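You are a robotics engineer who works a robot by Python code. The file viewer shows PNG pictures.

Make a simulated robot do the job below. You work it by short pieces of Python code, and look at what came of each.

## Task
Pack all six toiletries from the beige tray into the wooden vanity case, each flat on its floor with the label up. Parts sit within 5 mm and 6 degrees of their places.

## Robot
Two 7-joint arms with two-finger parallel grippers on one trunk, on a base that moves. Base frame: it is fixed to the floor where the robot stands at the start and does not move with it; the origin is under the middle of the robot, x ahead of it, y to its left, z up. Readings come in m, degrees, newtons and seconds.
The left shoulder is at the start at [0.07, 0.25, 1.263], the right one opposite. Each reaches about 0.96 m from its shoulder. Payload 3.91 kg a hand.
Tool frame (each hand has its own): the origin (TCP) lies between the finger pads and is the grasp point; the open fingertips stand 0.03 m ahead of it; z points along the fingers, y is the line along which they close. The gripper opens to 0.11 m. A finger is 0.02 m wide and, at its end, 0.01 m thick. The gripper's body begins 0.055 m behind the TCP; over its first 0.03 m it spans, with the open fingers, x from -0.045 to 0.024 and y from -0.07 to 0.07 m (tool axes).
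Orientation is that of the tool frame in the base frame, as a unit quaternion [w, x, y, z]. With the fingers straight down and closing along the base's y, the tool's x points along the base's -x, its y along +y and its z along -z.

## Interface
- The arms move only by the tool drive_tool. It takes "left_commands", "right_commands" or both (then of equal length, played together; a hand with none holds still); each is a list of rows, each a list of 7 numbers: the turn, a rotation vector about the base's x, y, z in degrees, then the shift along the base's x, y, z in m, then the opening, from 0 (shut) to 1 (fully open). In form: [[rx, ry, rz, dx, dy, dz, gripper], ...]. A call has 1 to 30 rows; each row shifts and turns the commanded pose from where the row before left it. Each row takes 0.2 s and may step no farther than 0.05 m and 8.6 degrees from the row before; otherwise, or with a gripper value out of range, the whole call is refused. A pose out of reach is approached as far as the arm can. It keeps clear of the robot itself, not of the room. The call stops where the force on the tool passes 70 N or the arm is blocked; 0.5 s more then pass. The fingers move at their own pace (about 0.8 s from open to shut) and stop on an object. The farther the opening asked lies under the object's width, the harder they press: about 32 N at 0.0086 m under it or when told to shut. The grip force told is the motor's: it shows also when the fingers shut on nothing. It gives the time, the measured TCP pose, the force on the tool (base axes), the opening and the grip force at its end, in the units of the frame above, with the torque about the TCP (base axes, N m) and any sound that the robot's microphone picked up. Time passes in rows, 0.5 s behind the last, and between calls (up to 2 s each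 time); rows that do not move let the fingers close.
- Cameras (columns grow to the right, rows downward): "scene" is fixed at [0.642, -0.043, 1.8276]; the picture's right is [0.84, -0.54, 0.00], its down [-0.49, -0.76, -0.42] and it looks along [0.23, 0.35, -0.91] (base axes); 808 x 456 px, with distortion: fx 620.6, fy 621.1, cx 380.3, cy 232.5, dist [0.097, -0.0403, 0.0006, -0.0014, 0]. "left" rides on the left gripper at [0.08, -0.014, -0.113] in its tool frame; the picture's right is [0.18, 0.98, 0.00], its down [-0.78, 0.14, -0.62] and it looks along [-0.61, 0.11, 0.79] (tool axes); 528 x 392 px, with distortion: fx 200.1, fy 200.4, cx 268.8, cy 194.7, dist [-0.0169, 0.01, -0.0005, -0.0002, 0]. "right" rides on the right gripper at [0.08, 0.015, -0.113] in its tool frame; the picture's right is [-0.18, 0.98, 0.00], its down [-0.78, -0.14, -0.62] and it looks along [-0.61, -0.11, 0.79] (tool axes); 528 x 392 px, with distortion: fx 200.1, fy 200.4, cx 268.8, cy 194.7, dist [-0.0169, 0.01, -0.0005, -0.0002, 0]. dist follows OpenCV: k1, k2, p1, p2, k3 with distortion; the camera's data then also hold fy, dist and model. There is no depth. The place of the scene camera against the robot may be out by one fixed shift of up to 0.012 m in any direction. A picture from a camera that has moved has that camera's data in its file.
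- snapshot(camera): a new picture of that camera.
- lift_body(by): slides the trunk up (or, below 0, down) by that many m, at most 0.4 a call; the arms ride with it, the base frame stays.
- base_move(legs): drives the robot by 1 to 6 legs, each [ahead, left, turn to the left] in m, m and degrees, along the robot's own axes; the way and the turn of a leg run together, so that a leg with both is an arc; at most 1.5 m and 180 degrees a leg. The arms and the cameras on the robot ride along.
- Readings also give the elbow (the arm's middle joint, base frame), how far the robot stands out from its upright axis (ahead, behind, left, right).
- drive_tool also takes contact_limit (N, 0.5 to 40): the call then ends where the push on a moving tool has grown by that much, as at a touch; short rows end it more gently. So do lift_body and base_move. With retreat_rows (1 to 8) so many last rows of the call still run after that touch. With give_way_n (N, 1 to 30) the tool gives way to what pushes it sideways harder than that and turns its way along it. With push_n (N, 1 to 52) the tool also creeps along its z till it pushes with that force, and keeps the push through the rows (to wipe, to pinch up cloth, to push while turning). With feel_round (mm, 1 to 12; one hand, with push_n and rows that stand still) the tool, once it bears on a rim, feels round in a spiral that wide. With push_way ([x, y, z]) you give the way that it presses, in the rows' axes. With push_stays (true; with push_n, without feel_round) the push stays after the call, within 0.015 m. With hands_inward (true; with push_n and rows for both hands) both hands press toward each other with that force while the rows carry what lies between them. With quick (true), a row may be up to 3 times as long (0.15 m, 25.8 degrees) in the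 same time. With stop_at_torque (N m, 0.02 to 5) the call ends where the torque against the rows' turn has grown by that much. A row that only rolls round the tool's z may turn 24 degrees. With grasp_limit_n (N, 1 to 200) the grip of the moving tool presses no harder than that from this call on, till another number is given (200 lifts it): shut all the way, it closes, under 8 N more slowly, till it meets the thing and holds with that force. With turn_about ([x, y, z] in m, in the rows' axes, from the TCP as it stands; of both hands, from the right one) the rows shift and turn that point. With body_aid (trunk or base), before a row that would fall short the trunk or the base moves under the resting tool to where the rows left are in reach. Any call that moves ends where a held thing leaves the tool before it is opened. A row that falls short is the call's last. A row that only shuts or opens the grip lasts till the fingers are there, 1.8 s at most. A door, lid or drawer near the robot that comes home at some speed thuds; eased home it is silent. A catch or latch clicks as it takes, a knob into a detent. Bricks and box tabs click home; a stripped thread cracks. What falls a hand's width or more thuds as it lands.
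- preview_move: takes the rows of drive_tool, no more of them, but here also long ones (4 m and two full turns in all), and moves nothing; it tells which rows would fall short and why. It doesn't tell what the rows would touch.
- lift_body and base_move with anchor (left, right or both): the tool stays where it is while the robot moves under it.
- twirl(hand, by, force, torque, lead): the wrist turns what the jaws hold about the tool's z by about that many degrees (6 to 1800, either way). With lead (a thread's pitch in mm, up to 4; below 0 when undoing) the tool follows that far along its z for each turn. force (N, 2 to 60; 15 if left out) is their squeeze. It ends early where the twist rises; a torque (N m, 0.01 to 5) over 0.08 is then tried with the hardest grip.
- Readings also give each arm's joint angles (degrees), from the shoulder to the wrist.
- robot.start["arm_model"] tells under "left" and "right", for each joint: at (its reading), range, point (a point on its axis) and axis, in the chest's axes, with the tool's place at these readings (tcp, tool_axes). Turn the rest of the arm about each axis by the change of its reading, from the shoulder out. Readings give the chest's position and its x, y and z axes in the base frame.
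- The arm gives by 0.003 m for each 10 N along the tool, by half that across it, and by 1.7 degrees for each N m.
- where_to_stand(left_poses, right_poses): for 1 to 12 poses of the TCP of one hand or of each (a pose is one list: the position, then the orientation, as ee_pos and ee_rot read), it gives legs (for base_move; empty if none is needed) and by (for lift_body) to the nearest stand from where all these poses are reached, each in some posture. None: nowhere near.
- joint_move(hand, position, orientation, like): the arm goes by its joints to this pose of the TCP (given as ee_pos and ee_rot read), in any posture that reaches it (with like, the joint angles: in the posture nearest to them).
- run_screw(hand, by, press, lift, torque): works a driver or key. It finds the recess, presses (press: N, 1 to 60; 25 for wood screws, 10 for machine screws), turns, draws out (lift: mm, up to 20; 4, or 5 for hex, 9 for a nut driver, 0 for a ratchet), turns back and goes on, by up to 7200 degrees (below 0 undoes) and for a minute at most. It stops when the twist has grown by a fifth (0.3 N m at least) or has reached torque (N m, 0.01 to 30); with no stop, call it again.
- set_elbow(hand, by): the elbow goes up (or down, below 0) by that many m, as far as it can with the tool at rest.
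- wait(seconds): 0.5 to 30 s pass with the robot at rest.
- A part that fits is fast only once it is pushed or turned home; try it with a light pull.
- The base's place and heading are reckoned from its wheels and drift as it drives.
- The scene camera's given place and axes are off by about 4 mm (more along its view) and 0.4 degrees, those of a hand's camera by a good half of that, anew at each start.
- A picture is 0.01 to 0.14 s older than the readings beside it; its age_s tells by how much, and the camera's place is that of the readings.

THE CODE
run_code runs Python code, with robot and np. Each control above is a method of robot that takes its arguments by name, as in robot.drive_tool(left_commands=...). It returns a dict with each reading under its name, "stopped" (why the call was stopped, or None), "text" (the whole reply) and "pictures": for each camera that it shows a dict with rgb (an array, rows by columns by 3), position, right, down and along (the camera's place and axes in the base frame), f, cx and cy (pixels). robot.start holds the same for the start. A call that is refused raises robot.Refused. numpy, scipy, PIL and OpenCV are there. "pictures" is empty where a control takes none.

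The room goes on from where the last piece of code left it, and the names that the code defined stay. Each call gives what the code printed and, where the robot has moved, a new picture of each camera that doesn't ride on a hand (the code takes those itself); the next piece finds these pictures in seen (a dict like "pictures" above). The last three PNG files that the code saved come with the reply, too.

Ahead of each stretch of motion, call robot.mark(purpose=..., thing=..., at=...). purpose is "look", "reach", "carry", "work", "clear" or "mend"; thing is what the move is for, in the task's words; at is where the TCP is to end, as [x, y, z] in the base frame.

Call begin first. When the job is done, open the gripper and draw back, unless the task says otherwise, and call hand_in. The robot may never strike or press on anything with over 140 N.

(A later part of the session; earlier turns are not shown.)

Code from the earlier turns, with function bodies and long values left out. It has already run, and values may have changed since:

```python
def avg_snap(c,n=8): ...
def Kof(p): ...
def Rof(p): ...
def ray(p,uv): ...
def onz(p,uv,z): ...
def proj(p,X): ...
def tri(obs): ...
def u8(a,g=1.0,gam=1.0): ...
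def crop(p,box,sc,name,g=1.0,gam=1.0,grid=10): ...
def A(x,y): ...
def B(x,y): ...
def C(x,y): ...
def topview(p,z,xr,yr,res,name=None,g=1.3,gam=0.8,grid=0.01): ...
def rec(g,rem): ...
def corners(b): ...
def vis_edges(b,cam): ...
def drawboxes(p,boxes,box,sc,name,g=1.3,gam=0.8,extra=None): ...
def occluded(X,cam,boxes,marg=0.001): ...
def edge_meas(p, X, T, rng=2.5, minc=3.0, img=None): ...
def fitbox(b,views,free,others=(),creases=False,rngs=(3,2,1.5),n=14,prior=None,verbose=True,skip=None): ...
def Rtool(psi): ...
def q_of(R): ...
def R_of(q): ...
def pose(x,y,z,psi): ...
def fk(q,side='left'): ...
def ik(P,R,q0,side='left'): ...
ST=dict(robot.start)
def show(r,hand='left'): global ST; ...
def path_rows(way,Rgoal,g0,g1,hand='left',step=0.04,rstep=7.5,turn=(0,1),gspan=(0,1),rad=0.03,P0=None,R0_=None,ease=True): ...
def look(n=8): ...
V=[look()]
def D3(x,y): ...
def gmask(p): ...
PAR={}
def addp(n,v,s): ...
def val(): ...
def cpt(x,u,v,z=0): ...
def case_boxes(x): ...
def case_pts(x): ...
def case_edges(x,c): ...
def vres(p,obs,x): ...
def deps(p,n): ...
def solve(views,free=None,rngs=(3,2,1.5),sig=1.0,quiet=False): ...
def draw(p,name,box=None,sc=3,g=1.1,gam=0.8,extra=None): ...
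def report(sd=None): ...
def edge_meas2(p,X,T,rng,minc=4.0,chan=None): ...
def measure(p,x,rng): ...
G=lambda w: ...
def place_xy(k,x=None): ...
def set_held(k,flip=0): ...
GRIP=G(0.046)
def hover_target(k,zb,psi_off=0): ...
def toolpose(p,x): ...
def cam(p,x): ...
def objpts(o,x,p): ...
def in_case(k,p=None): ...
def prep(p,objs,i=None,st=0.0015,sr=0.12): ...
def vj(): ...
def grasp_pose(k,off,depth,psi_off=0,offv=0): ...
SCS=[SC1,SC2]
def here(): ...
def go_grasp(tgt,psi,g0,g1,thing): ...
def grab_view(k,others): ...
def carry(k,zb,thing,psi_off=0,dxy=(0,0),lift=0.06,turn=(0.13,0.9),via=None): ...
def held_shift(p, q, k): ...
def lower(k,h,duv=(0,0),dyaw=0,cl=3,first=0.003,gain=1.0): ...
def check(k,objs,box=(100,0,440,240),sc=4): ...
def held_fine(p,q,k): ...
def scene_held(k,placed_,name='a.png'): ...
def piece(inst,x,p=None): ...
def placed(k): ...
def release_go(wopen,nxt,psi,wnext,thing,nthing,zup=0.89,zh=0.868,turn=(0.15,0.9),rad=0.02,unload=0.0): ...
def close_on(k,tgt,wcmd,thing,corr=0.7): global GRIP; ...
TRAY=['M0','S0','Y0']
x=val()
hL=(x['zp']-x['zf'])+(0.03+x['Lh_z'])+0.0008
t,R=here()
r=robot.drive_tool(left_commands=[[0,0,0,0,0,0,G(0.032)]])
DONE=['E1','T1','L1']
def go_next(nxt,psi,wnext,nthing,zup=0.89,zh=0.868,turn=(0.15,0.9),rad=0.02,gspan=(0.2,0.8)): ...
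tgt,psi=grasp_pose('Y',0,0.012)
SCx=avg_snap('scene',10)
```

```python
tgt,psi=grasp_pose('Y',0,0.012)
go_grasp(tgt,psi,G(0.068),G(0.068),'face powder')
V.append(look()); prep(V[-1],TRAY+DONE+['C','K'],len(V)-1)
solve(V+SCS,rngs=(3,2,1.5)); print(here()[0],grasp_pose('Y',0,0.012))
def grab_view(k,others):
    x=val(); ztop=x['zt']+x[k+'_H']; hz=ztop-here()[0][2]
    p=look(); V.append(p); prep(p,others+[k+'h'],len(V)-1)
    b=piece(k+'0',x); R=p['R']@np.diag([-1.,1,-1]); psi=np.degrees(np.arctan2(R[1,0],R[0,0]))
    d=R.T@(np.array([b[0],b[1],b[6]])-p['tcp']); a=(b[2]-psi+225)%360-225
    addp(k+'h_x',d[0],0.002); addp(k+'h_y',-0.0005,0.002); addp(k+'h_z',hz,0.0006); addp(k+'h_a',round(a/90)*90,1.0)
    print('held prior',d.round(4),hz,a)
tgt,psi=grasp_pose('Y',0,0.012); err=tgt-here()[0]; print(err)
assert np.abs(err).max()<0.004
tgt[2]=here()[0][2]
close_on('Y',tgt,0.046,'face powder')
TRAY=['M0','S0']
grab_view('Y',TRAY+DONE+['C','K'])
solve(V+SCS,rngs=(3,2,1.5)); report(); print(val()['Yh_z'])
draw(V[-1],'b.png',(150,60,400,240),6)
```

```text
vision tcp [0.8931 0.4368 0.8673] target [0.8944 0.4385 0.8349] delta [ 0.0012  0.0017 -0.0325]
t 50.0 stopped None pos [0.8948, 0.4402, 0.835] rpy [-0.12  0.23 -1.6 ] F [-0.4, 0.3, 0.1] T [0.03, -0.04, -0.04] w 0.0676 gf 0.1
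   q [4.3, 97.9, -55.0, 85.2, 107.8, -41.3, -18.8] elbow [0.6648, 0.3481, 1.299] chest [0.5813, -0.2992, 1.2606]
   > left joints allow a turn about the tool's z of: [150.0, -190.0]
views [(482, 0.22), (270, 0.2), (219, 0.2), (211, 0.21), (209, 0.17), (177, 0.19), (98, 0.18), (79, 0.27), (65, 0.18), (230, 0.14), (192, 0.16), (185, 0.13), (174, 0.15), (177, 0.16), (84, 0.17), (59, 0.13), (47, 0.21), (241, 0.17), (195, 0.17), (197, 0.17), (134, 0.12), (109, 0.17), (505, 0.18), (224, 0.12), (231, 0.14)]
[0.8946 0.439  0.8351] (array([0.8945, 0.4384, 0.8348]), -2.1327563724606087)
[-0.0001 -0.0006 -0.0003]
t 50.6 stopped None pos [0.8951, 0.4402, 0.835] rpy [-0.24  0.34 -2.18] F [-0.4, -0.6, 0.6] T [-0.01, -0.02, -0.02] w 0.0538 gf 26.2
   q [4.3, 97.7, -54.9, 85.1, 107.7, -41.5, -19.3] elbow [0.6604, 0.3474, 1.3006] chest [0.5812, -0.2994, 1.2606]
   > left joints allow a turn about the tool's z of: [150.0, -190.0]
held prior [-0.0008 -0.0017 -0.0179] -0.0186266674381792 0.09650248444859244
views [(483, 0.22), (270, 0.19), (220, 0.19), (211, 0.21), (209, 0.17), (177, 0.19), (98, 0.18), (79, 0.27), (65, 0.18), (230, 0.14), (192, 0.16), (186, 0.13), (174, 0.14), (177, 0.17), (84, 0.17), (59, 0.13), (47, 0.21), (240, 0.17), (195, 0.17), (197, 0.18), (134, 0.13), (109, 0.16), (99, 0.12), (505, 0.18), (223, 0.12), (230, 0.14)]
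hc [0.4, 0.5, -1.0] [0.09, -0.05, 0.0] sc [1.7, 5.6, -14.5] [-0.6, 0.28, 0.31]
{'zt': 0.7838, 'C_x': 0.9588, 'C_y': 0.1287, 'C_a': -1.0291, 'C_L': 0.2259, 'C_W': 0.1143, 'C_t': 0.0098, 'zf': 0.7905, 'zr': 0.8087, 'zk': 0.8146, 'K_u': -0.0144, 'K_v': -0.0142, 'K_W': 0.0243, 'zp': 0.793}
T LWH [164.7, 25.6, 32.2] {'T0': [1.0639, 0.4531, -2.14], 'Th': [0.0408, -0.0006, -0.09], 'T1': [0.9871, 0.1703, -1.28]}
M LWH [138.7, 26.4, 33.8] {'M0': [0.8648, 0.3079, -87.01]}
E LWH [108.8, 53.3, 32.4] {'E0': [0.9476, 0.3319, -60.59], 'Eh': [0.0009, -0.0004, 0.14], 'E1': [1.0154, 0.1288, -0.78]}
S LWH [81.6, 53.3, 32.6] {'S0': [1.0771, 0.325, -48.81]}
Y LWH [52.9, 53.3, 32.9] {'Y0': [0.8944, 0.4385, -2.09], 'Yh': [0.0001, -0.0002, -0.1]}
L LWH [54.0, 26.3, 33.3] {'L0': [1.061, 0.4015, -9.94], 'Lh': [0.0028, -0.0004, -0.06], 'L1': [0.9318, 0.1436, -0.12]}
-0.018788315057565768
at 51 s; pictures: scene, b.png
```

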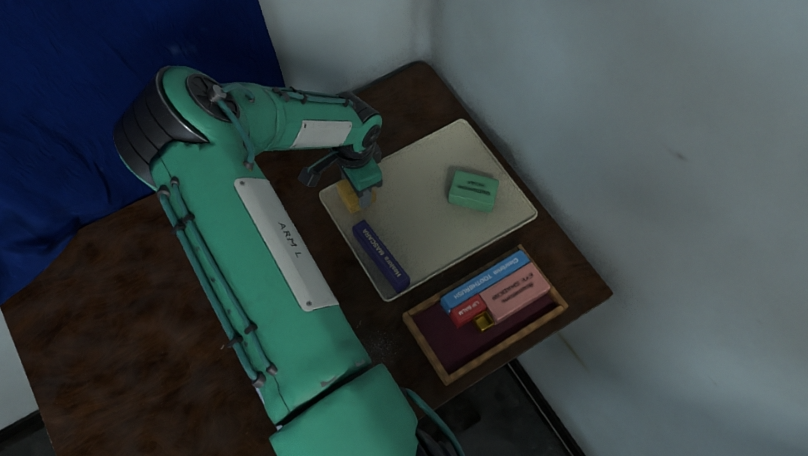

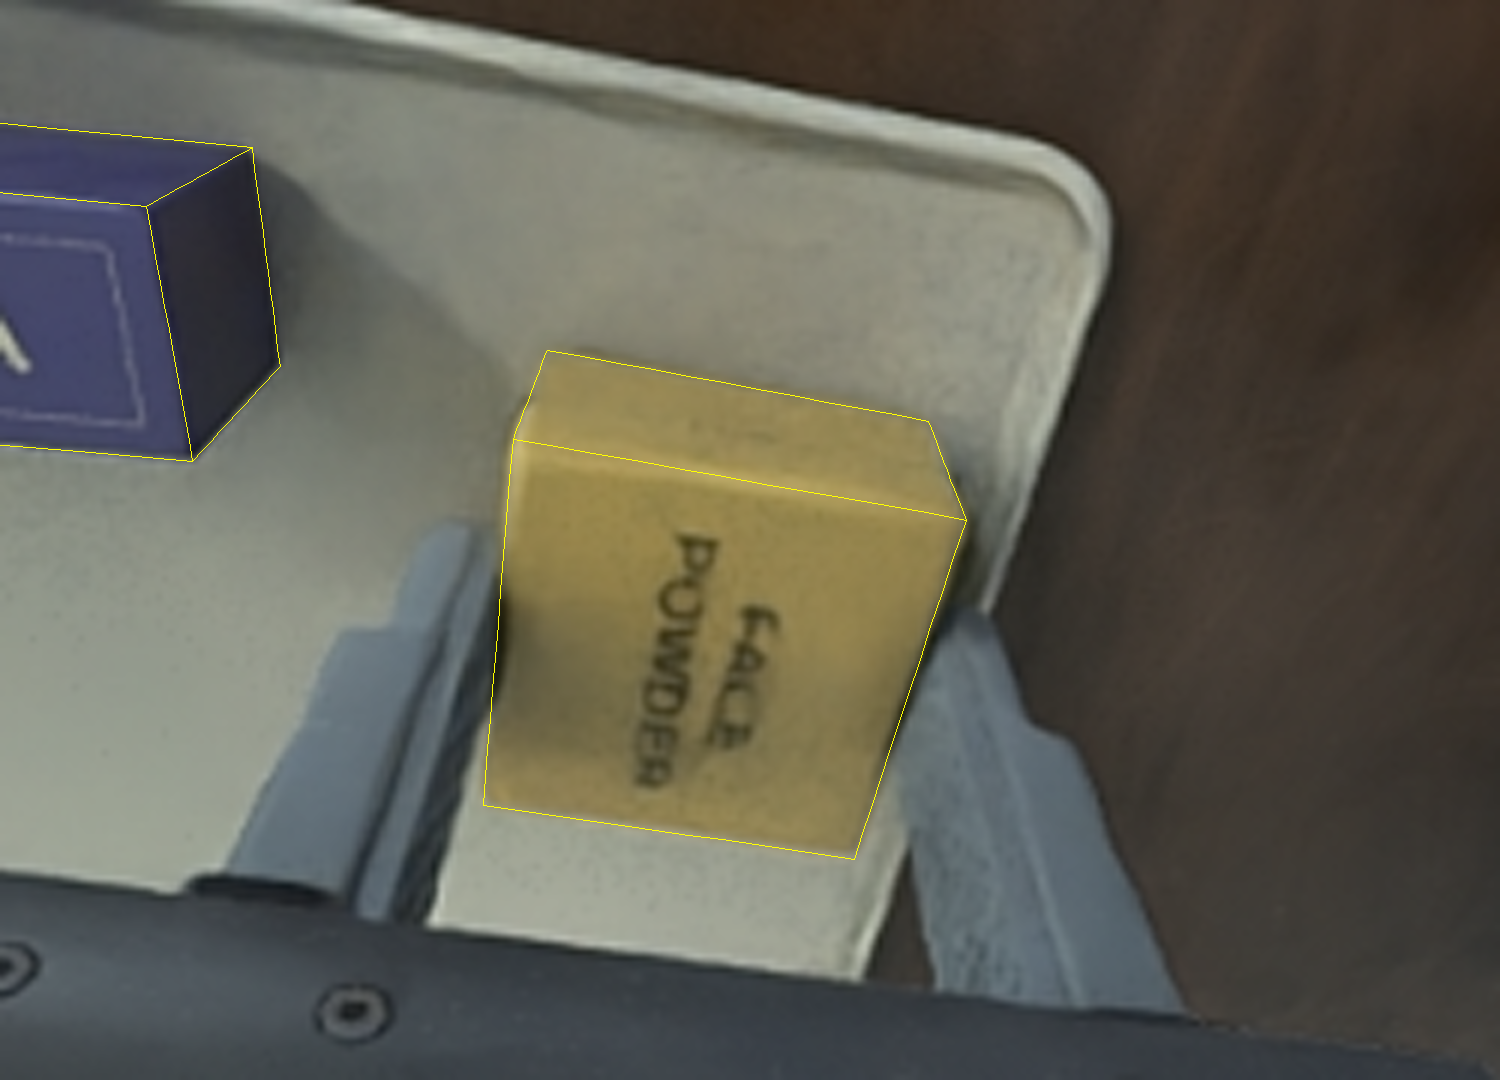

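```python
carry('Y',0.8305,'face powder',dxy=(0.0008,0.0),lift=0.06)
V.append(look()); prep(V[-1],TRAY+DONE+['Yh','C','K'],len(V)-1)
held_fine(V[-2],V[-1],'Y')
solve(V+SCS,rngs=(4,2.5,1.5)); vj(); [in_case(k) for k in 'YLTE']
draw(V[-1],'b.png',(130,30,400,240),5)
```

```text
12 every row is in reach [0.876  0.1583 0.8822]
t 53.5 stopped None pos [0.8755, 0.1602, 0.8838] rpy [-0.23 -0.57 -0.69] F [0.6, 0.7, -0.5] T [0.0, 0.02, -0.03] w 0.0538 gf 25.8
   q [-1.0, 100.6, -44.2, 130.8, 64.8, -49.1, 45.6] elbow [0.6703, 0.3444, 1.3184] chest [0.5814, -0.2997, 1.2606]
   > left joints allow a turn about the tool's z of: [330.0, -130.0]
held shift px [array([0.02, 0.3 ]), array([-0.04, -0.07]), array([-0.1, -0.1])]
views [(479, 0.22), (270, 0.19), (221, 0.2), (212, 0.21), (209, 0.17), (177, 0.21), (98, 0.18), (79, 0.27), (66, 0.2), (225, 0.14), (192, 0.17), (192, 0.14), (174, 0.15), (178, 0.16), (84, 0.17), (59, 0.12), (48, 0.22), (241, 0.17), (196, 0.17), (195, 0.19), (135, 0.13), (109, 0.14), (99, 0.14), (154, 0.15), (506, 0.18), (221, 0.13), (225, 0.14)]
17 fit [1.0, 0.4, 0.2] [-0.03, 0.04, -0.06] read-cam [ 0.7  0.3 -0.3]
18 fit [-0.3, 0.2, 0.2] [-0.01, 0.01, -0.11] read-cam [-0.9  0.5 -0.9]
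19 fit [-0.2, 0.2, 0.1] [-0.02, 0.03, -0.12] read-cam [-0.8  0.5 -1. ]
20 fit [-0.0, -0.0, 0.1] [0.03, -0.02, -0.07] read-cam [-1.3 -0.   1.3]
21 fit [0.5, 0.6, 0.4] [0.04, 0.02, 0.04] read-cam [0.6 1.7 0.4]
22 fit [-0.5, -0.9, 0.2] [0.0, 0.01, -0.0] read-cam [-0.4  0.   0.6]
23 fit [0.1, 1.1, 0.9] [0.0, 0.0, 0.07] read-cam [-1.9  0.7  0.4]
Y off place (mm) [2.2 2.3] yaw 0.34 bottom over floor 42.5
L off place (mm) [0.7 0.5] yaw 1.02 bottom over floor 2.7
T off place (mm) [-0.4  0.1] yaw -0.23 bottom over floor 2.7
E off place (mm) [0.7 1.1] yaw 0.23 bottom over floor 2.7
at 53 s; pictures: scene, b.png
```

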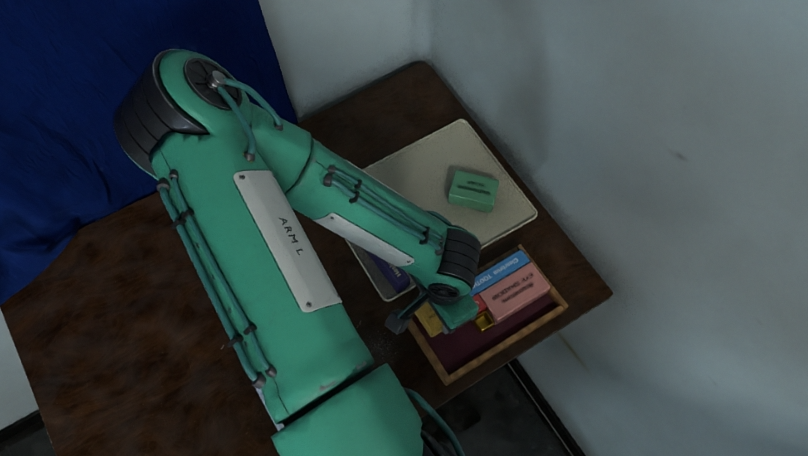

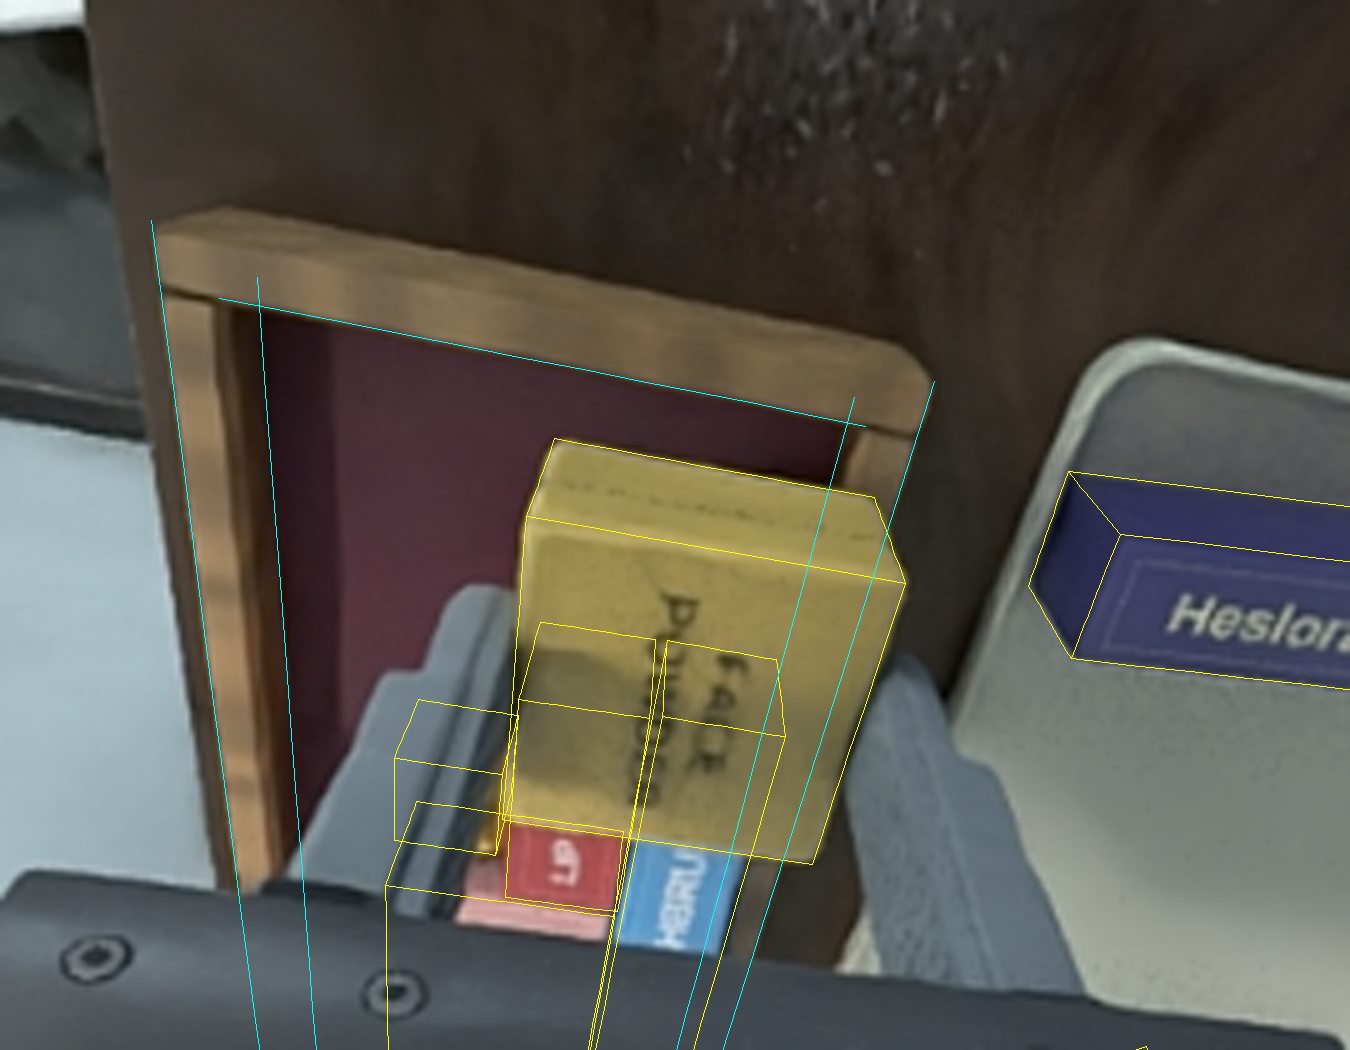

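```python
r=lower('Y',0.0,duv=(-0.0002,-0.0003),dyaw=0,cl=3.5,first=0.001,gain=1.0)
check('Y',TRAY+DONE+['Yh','C','K'],(130,30,400,240),5); held_fine(V[-2],V[-1],'Y')
```

```text
Y off place (mm) [2.2 2.3] yaw 0.34 bottom over floor 42.5
first row [ 0.115   0.3437 -0.3423 -0.0022 -0.0026 -0.001   0.4182] dz -0.0425
t 56.2 stopped stopped in row 10 (left hand): the force on the tool changed by as much as was asked; the commanded pose now lies on the row's line, as far along as the tool got pos [0.8736, 0.1567, 0.8433] rpy [ 0.11  0.12 -1.15] F [0.0, 0.8, 1.0] T [0.0, 0.03, 0.01] w 0.0538 gf 25.9
   q [-2.8, 93.8, -44.8, 127.4, 59.4, -51.3, 45.9] elbow [0.6658, 0.3497, 1.2746] chest [0.5831, -0.2998, 1.2609]
   > left joints allow a turn about the tool's z of: [330.0, -120.0]
   > stopped in row 10 (left hand): the force on the tool changed by as much as was asked; the commanded pose now lies on the row's line, as far along as the tool got
held shift (corr,dx,dy px) [array([0.99, 0.  , 0.  ]), array([0.91, 0.  , 0.  ])]
views [(482, 0.22), (270, 0.19), (219, 0.19), (211, 0.21), (209, 0.17), (176, 0.2), (98, 0.18), (79, 0.27), (65, 0.18), (229, 0.14), (191, 0.16), (186, 0.14), (173, 0.15), (176, 0.16), (84, 0.17), (59, 0.13), (47, 0.22), (240, 0.17), (195, 0.18), (196, 0.18), (134, 0.12), (109, 0.15), (99, 0.14), (154, 0.15), (124, 0.14), (503, 0.17), (224, 0.12), (230, 0.14)]
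18 fit [-0.3, 0.3, 0.2] [-0.01, 0.01, -0.11] read-cam [-0.9  0.5 -0.9]
19 fit [-0.2, 0.3, 0.1] [-0.02, 0.03, -0.12] read-cam [-0.8  0.5 -1. ]
20 fit [0.0, -0.0, 0.1] [0.03, -0.02, -0.06] read-cam [-1.3 -0.   1.3]
21 fit [0.5, 0.6, 0.5] [0.04, 0.02, 0.04] read-cam [0.6 1.7 0.4]
22 fit [-0.4, -0.9, 0.2] [0.0, 0.01, -0.01] read-cam [-0.4  0.   0.6]
23 fit [0.1, 1.2, 0.9] [-0.0, 0.0, 0.07] read-cam [-1.9  0.7  0.4]
24 fit [-0.5, -1.1, -0.0] [-0.02, 0.01, 0.01] read-cam [-1.9 -0.5 -0. ]
E off place (mm) [0.6 1.1] yaw 0.24 bottom over floor 2.7
T off place (mm) [-0.4  0.1] yaw -0.23 bottom over floor 2.7
L off place (mm) [0.7 0.6] yaw 1.15 bottom over floor 2.7
Y off place (mm) [-0.5 -2.3] yaw -0.18 bottom over floor 1.5
held shift px [array([0.54, 2.59]), array([-0.02, -0.01]), array([ 0.03, -0.19])]
at 56 s; pictures: scene, b.png
```

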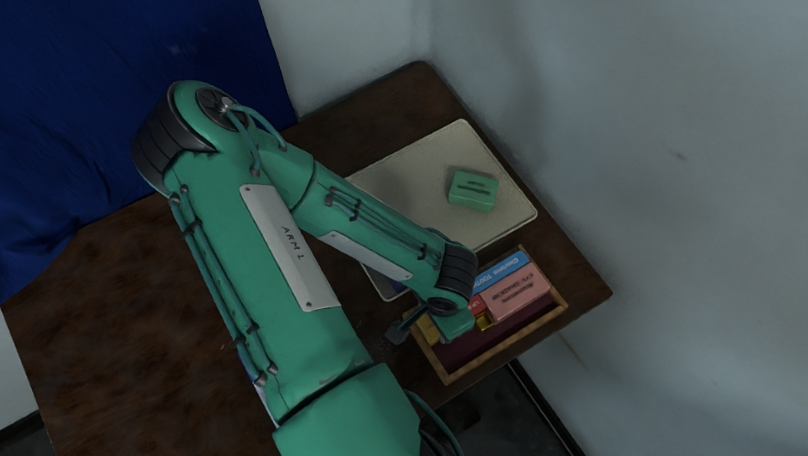

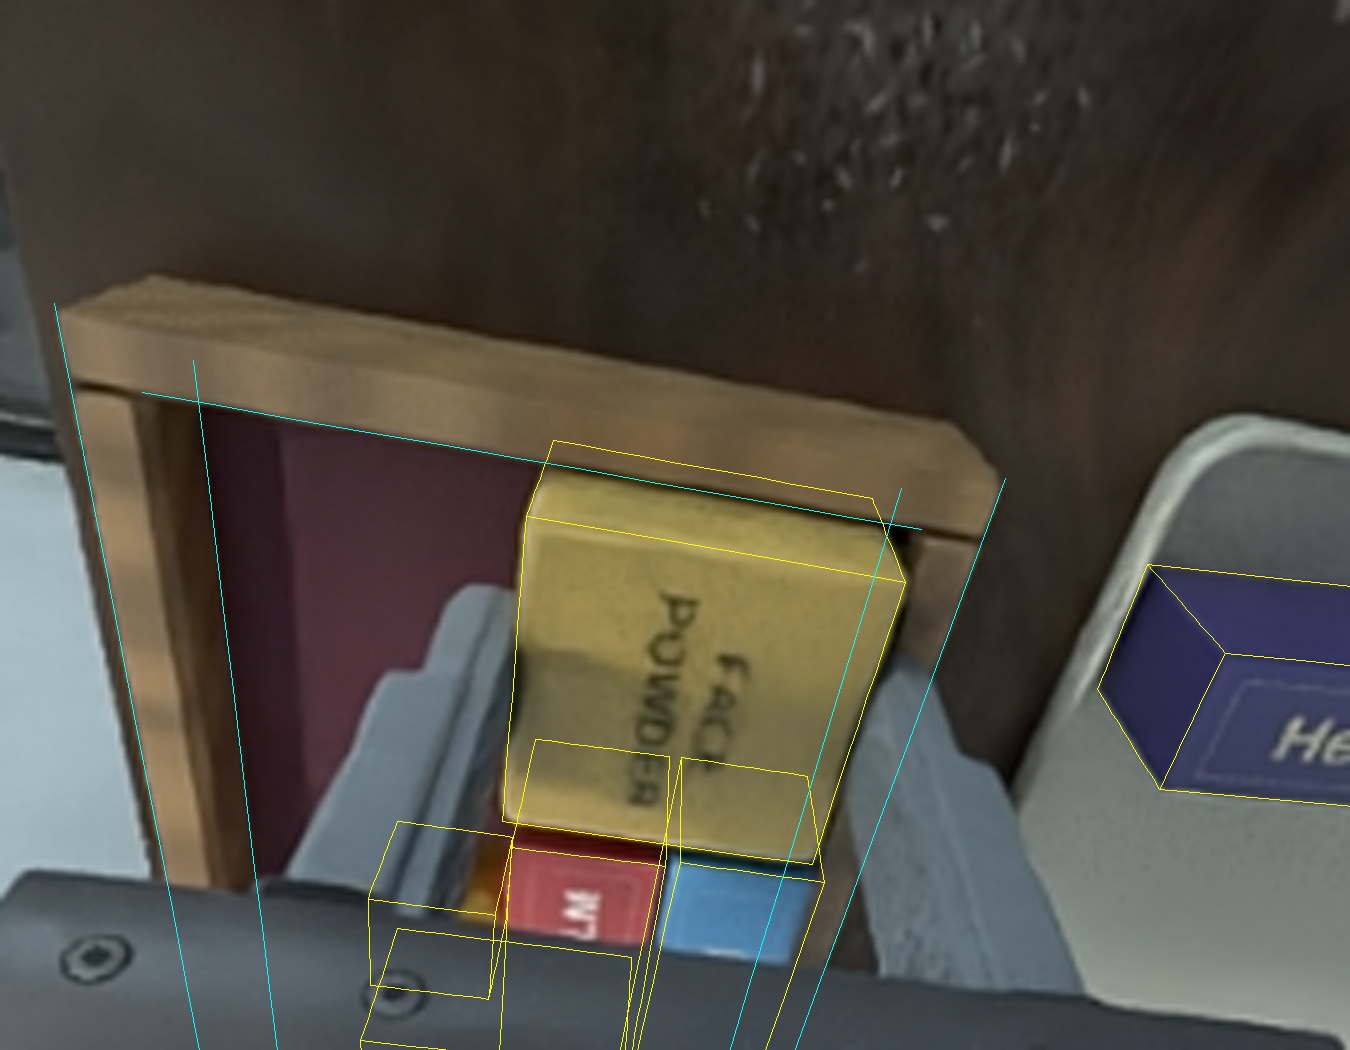

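```python
r=robot.drive_tool(left_commands=[[0,0,0,0.0002,0.0023,0.0004,GRIP]]); show(r)
check('Y',TRAY+DONE+['Yh','C','K'],(130,30,400,240),5)
# wall distance in the arm's frame, for the soap grasp
x=val()
for p,uvs in ((V[14],[D3(300,642),D3(800,657),D3(1150,663)]),(V[0],[D3(700,512),D3(900,545),D3(1300,618)])):
    print(onz(cam(p,x),uvs,0.781))
print(grasp_pose('S',0,0.009,psi_off=90))
```

```text
t 57.0 stopped None pos [0.8738, 0.1587, 0.8426] rpy [ 0.11  0.12 -1.15] F [-0.2, 0.0, 0.3] T [0.0, -0.02, 0.01] w 0.0538 gf 26.6
   q [-2.9, 94.2, -44.9, 127.1, 59.7, -50.8, 45.6] elbow [0.6705, 0.3498, 1.2736] chest [0.5831, -0.2999, 1.261]
   > left joints allow a turn about the tool's z of: [330.0, -120.0]
held shift (corr,dx,dy px) [array([1., 0., 0.]), array([1., 0., 0.])]
views [(480, 0.22), (271, 0.19), (219, 0.19), (211, 0.21), (209, 0.17), (176, 0.19), (98, 0.18), (79, 0.27), (65, 0.18), (229, 0.14), (191, 0.16), (187, 0.14), (173, 0.15), (176, 0.16), (84, 0.17), (59, 0.13), (47, 0.22), (240, 0.17), (195, 0.18), (196, 0.18), (135, 0.12), (109, 0.15), (99, 0.14), (154, 0.15), (124, 0.13), (129, 0.11), (504, 0.17), (223, 0.12), (229, 0.14)]
19 fit [-0.2, 0.2, 0.0] [-0.02, 0.03, -0.12] read-cam [-0.8  0.5 -1. ]
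20 fit [-0.0, -0.0, 0.0] [0.03, -0.02, -0.07] read-cam [-1.3 -0.   1.3]
21 fit [0.5, 0.6, 0.4] [0.04, 0.02, 0.04] read-cam [0.6 1.7 0.4]
22 fit [-0.5, -0.9, 0.2] [0.0, 0.0, -0.01] read-cam [-0.4  0.   0.6]
23 fit [0.1, 1.1, 0.9] [-0.0, 0.0, 0.07] read-cam [-1.9  0.7  0.4]
24 fit [-0.6, -1.2, -0.1] [-0.02, 0.01, 0.0] read-cam [-1.9 -0.5 -0. ]
25 fit [0.5, 1.4, 0.4] [0.03, 0.01, 0.03] read-cam [-0.4  1.3 -0.4]
E off place (mm) [0.6 1.1] yaw 0.24 bottom over floor 2.7
T off place (mm) [-0.4  0.1] yaw -0.22 bottom over floor 2.7
L off place (mm) [0.7 0.6] yaw 1.15 bottom over floor 2.7
Y off place (mm) [-0.7  0.5] yaw -0.19 bottom over floor 1.7
[[1.1728 0.1668 0.781 ]
 [1.1787 0.3998 0.781 ]
 [1.1805 0.5635 0.781 ]]
[[1.1713 0.0449 0.781 ]
 [1.1739 0.2063 0.781 ]
 [1.1868 0.5804 0.781 ]]
(array([1.0771, 0.325 , 0.8379]), 41.20558488762106)
at 57 s; pictures: scene, b.png
```

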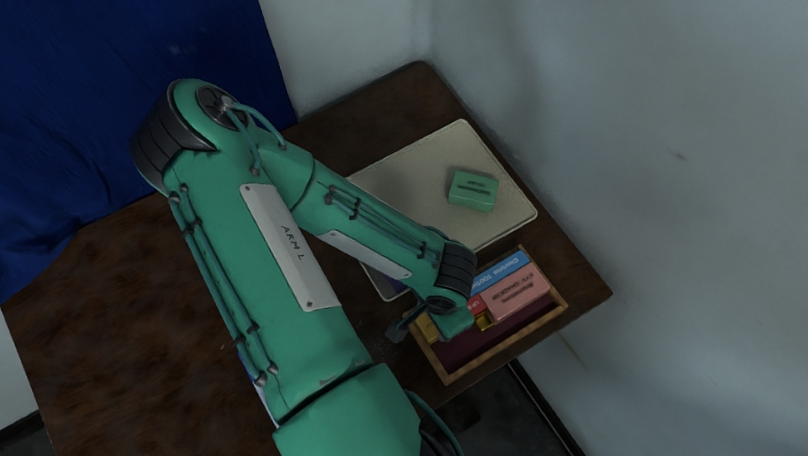

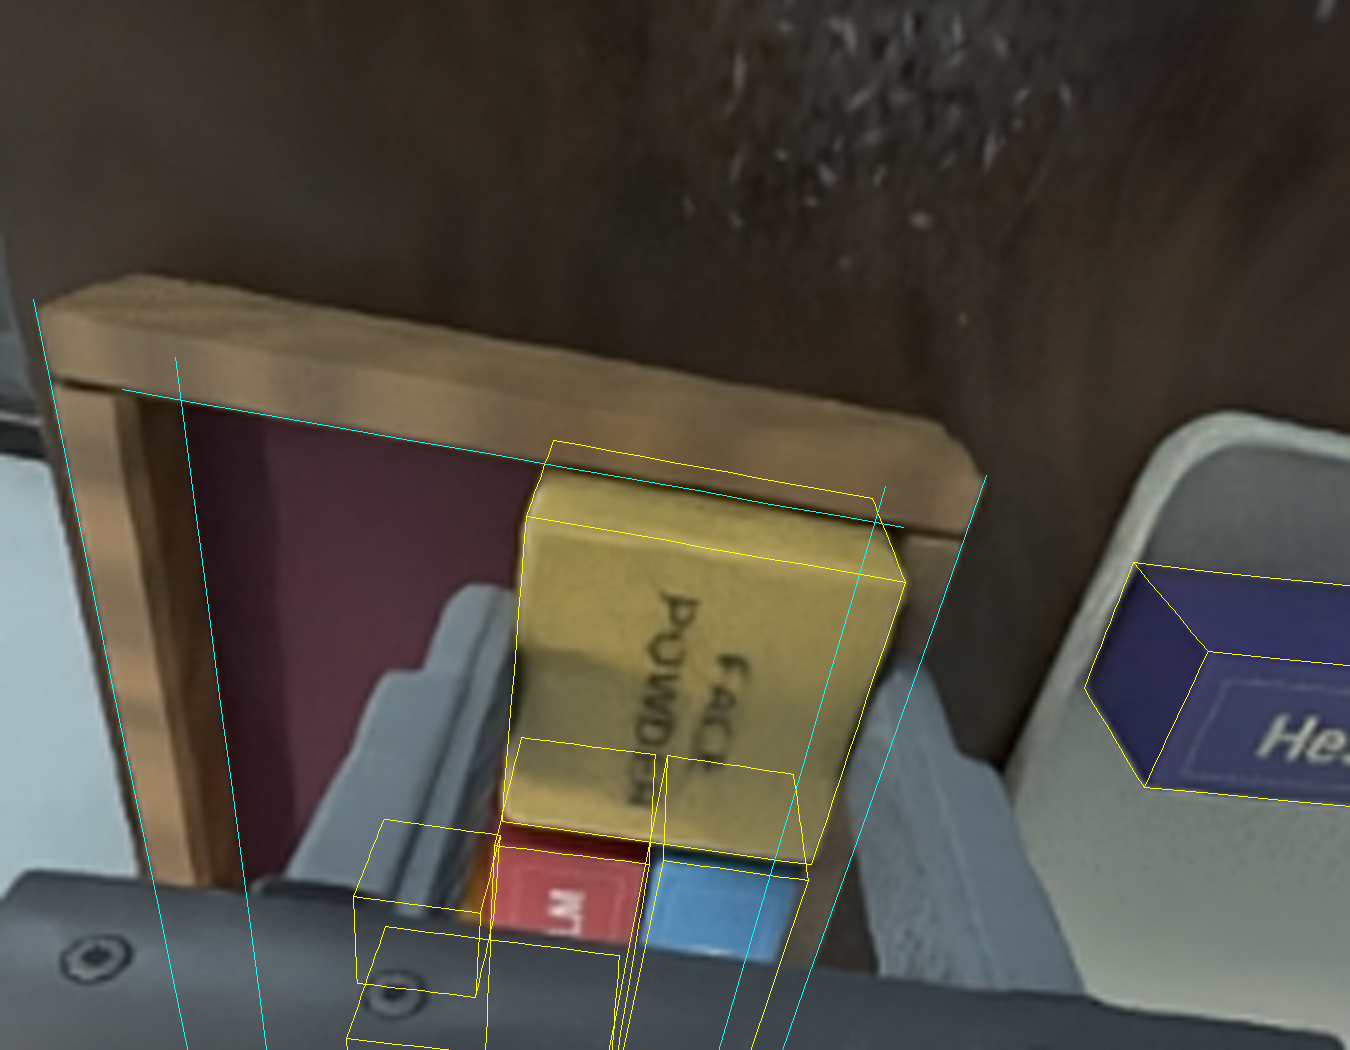

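```python
b=placed('Y')
tgt,psi=grasp_pose('S',0,0.0115,psi_off=90,offv=-0.012); print(tgt,psi)
release_go(0.062,tgt,psi,0.097,'face powder','soap')
DONE=['E1','T1','L1','Y1']
V.append(look()); prep(V[-1],TRAY+DONE+['C','K'],len(V)-1)
solve(V+SCS,rngs=(4,2,1.5)); vj()
draw(V[-1],'b.png')
SCx=avg_snap('scene',10); prep(SCx,DONE+['C','K']); draw(SCx,'a.png',(390,235,580,395),7)
```

```text
Y off place (mm) [-0.7  0.5] yaw -0.19 bottom over floor 1.7
[1.0681 0.3171 0.8354] 41.20558488762106
t 57.5 stopped None pos [0.8742, 0.1585, 0.8427] rpy [ 0.11  0.23 -1.15] F [0.0, -0.1, 0.7] T [0.01, 0.01, -0.01] w 0.0619 gf 0.0
   q [-2.8, 94.1, -44.8, 127.1, 59.8, -51.0, 45.5] elbow [0.6705, 0.3498, 1.2736] chest [0.5831, -0.2998, 1.261]
   > left joints allow a turn about the tool's z of: [330.0, -120.0]
10 every row is in reach
t 60.0 stopped None pos [1.0663, 0.3174, 0.8675] rpy [-0.03  0.25 41.11] F [0.1, 0.5, 0.2] T [-0.01, -0.05, -0.04] w 0.097 gf 0.0
   q [16.7, 73.3, -29.9, 86.6, 74.4, -77.0, 46.5] elbow [0.7035, 0.3286, 1.1497] chest [0.5835, -0.2995, 1.261]
   > left joints allow a turn about the tool's z of: [220.0, -210.0]
views [(480, 0.22), (270, 0.19), (219, 0.19), (212, 0.21), (209, 0.17), (176, 0.19), (98, 0.18), (79, 0.27), (65, 0.2), (230, 0.14), (191, 0.16), (189, 0.14), (173, 0.15), (176, 0.16), (84, 0.19), (58, 0.13), (47, 0.21), (239, 0.17), (196, 0.18), (196, 0.18), (135, 0.13), (109, 0.14), (100, 0.15), (154, 0.15), (124, 0.13), (130, 0.12), (62, 0.25), (504, 0.17), (223, 0.13), (226, 0.14)]
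20 fit [0.0, -0.0, 0.1] [0.03, -0.02, -0.07] read-cam [-1.3 -0.   1.3]
21 fit [0.5, 0.6, 0.4] [0.04, 0.01, 0.04] read-cam [0.6 1.7 0.4]
22 fit [-0.4, -0.9, 0.2] [-0.0, 0.0, -0.01] read-cam [-0.4  0.   0.6]
23 fit [0.1, 1.1, 0.9] [-0.0, 0.0, 0.07] read-cam [-1.9  0.7  0.4]
24 fit [-0.5, -1.3, -0.0] [-0.02, 0.01, 0.0] read-cam [-1.9 -0.5 -0. ]
25 fit [0.5, 1.4, 0.4] [0.03, 0.01, 0.02] read-cam [-0.4  1.3 -0.4]
26 fit [-1.5, 0.6, 0.5] [-0.01, -0.02, -0.0] read-cam [-1.5  1.8  1. ]
at 60 s; pictures: scene, b.png, a.png
```

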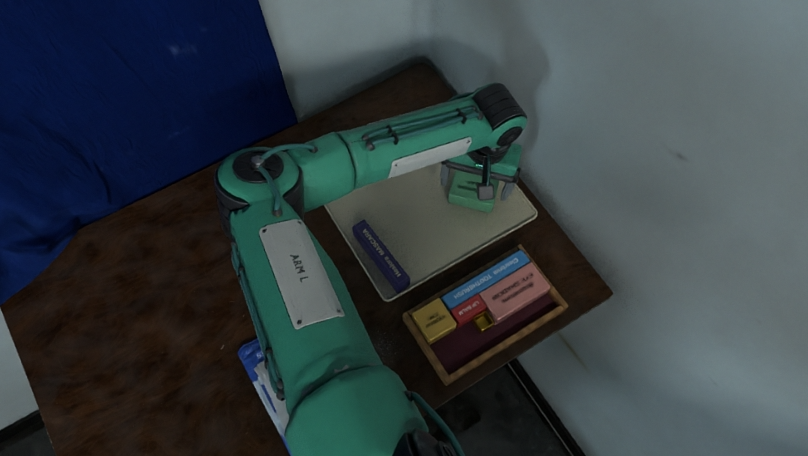

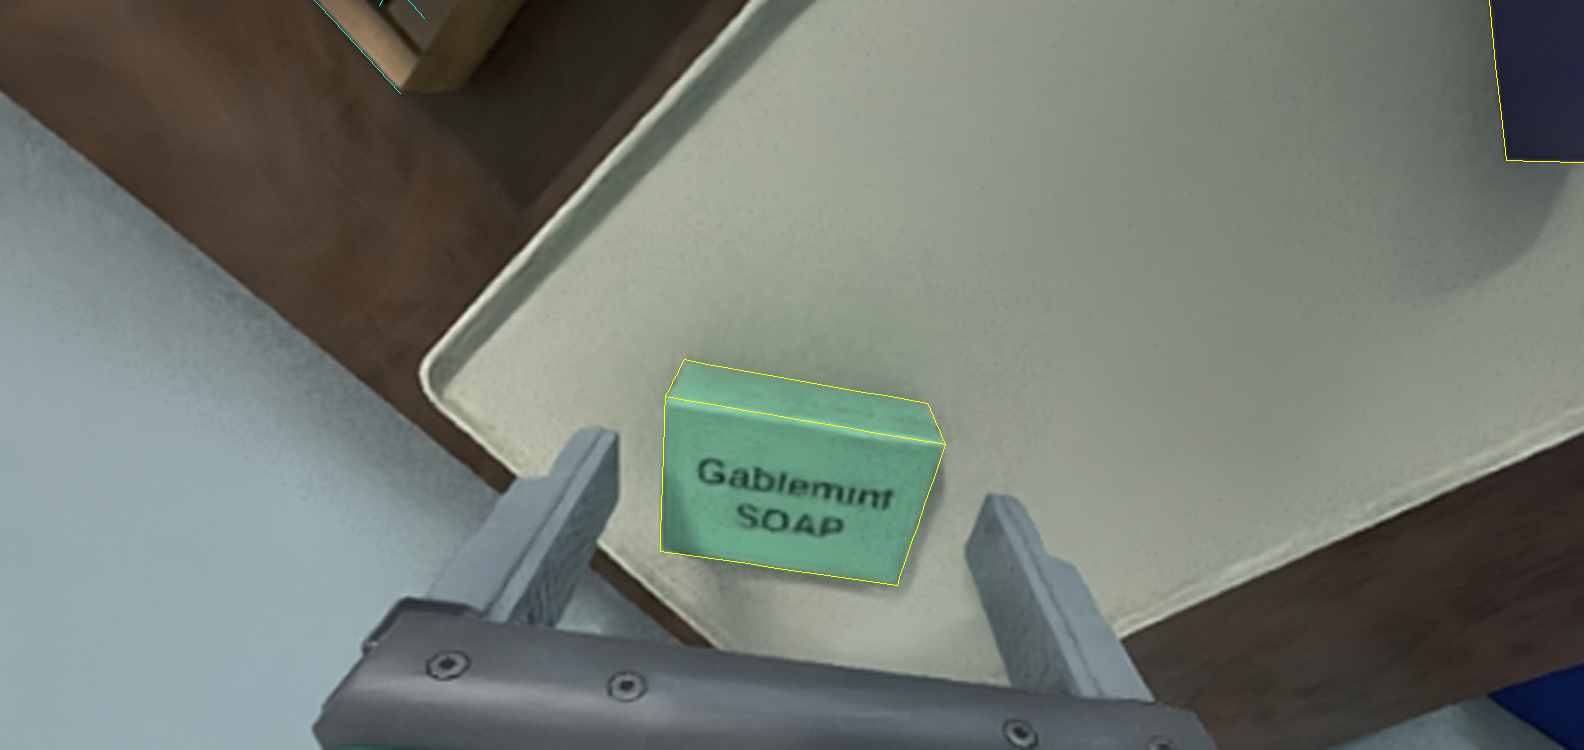

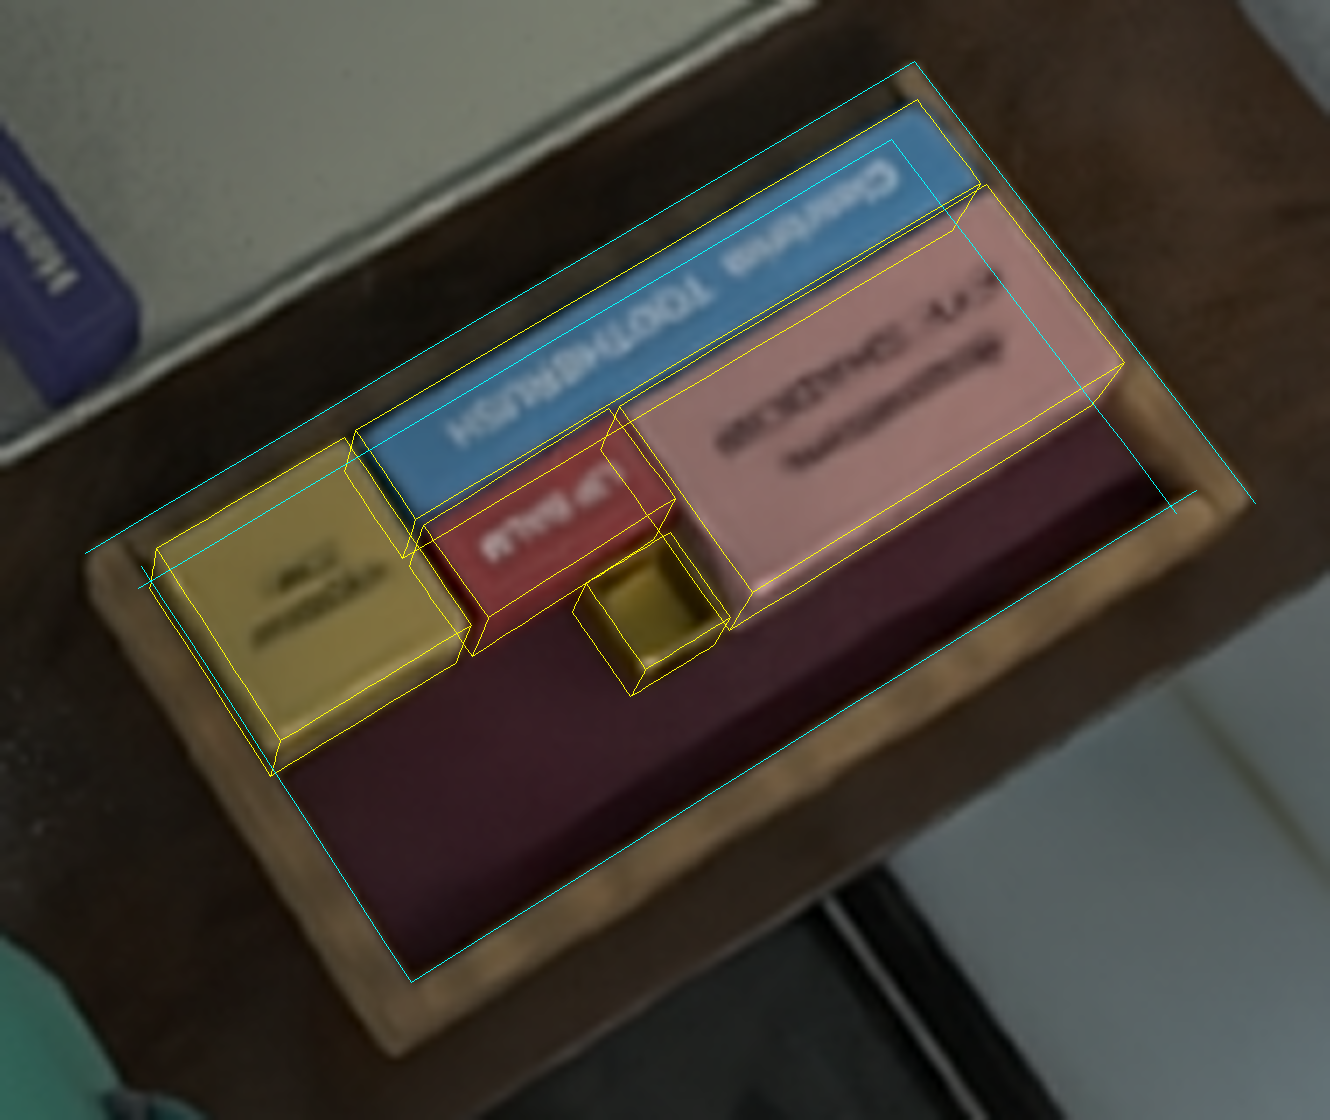

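```python
gp=lambda: grasp_pose('S',0,0.012,psi_off=90,offv=-0.012)
tgt,psi=gp()
go_grasp(tgt,psi,G(0.097),G(0.097),'soap')
V.append(look()); prep(V[-1],TRAY+DONE+['C','K'],len(V)-1)
solve(V+SCS,rngs=(3,2,1.5),quiet=True)
tgt,psi=gp(); err=tgt-here()[0]; print(err)
assert np.abs(err).max()<0.004
tgt[2]=here()[0][2]
close_on('S',tgt,0.073,'soap')
TRAY=['M0']
grab_view('S',TRAY+DONE+['C','K'])
solve(V+SCS,rngs=(3,2,1.5),quiet=True); report(); print(val()['Sh_z'])
draw(V[-1],'b.png',(150,60,400,240),6)
```

```text
vision tcp [1.0663 0.3162 0.8671] target [1.0683 0.3172 0.8349] delta [ 0.0019  0.0011 -0.0322]
t 61.2 stopped None pos [1.0689, 0.3173, 0.8361] rpy [ 0.2  -0.44 41.33] F [-0.7, -0.6, 0.1] T [-0.02, -0.04, 0.01] w 0.097 gf 0.1
   q [16.6, 70.3, -31.0, 83.6, 71.7, -75.0, 45.6] elbow [0.7094, 0.3255, 1.129] chest [0.5825, -0.2993, 1.2617]
   > left joints allow a turn about the tool's z of: [220.0, -130.0]
[-0.0011  0.0001 -0.0009]
t 61.8 stopped None pos [1.0691, 0.3186, 0.8372] rpy [ 0.13 -0.3  41.22] F [0.9, -0.2, -0.2] T [0.0, -0.02, -0.06] w 0.0824 gf 29.7
   q [16.5, 70.4, -31.0, 83.6, 71.8, -75.0, 45.5] elbow [0.7093, 0.3219, 1.1291] chest [0.5825, -0.2994, 1.2617]
   > left joints allow a turn about the tool's z of: [220.0, -130.0]
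held prior [ 0.011   0.0016 -0.0206] -0.01966155275553949 -90.0347243761149
hc [0.3, 0.9, -1.1] [0.07, -0.05, 0.01] sc [1.5, 5.1, -14.3] [-0.56, 0.27, 0.29]
{'zt': 0.7838, 'C_x': 0.959, 'C_y': 0.1288, 'C_a': -1.0505, 'C_L': 0.226, 'C_W': 0.1144, 'C_t': 0.0098, 'zf': 0.7903, 'zr': 0.8086, 'zk': 0.8145, 'K_u': -0.0144, 'K_v': -0.0142, 'K_W': 0.0244, 'zp': 0.793}
T LWH [164.8, 25.6, 32.2] {'T0': [1.0644, 0.4534, -2.15], 'Th': [0.041, -0.0003, -0.1], 'T1': [0.9874, 0.1704, -1.27]}
M LWH [138.5, 26.4, 33.8] {'M0': [0.8651, 0.3083, -87.02]}
E LWH [108.8, 53.3, 32.3] {'E0': [0.9479, 0.3321, -60.6], 'Eh': [0.0011, -0.0, 0.13], 'E1': [1.0156, 0.1289, -0.81]}
S LWH [81.5, 53.0, 32.6] {'S0': [1.0774, 0.3252, -48.83], 'Sh': [0.011, 0.0002, -89.89]}
Y LWH [53.0, 53.4, 32.9] {'Y0': [0.8947, 0.4388, -2.13], 'Yh': [0.0001, 0.0001, -0.1], 'Y1': [0.8747, 0.1586, -1.21]}
L LWH [54.0, 26.3, 33.3] {'L0': [1.0614, 0.4017, -9.96], 'Lh': [0.003, -0.0001, -0.08], 'L1': [0.932, 0.144, 0.1]}
-0.019932555980392886
at 62 s; pictures: scene, b.png
```

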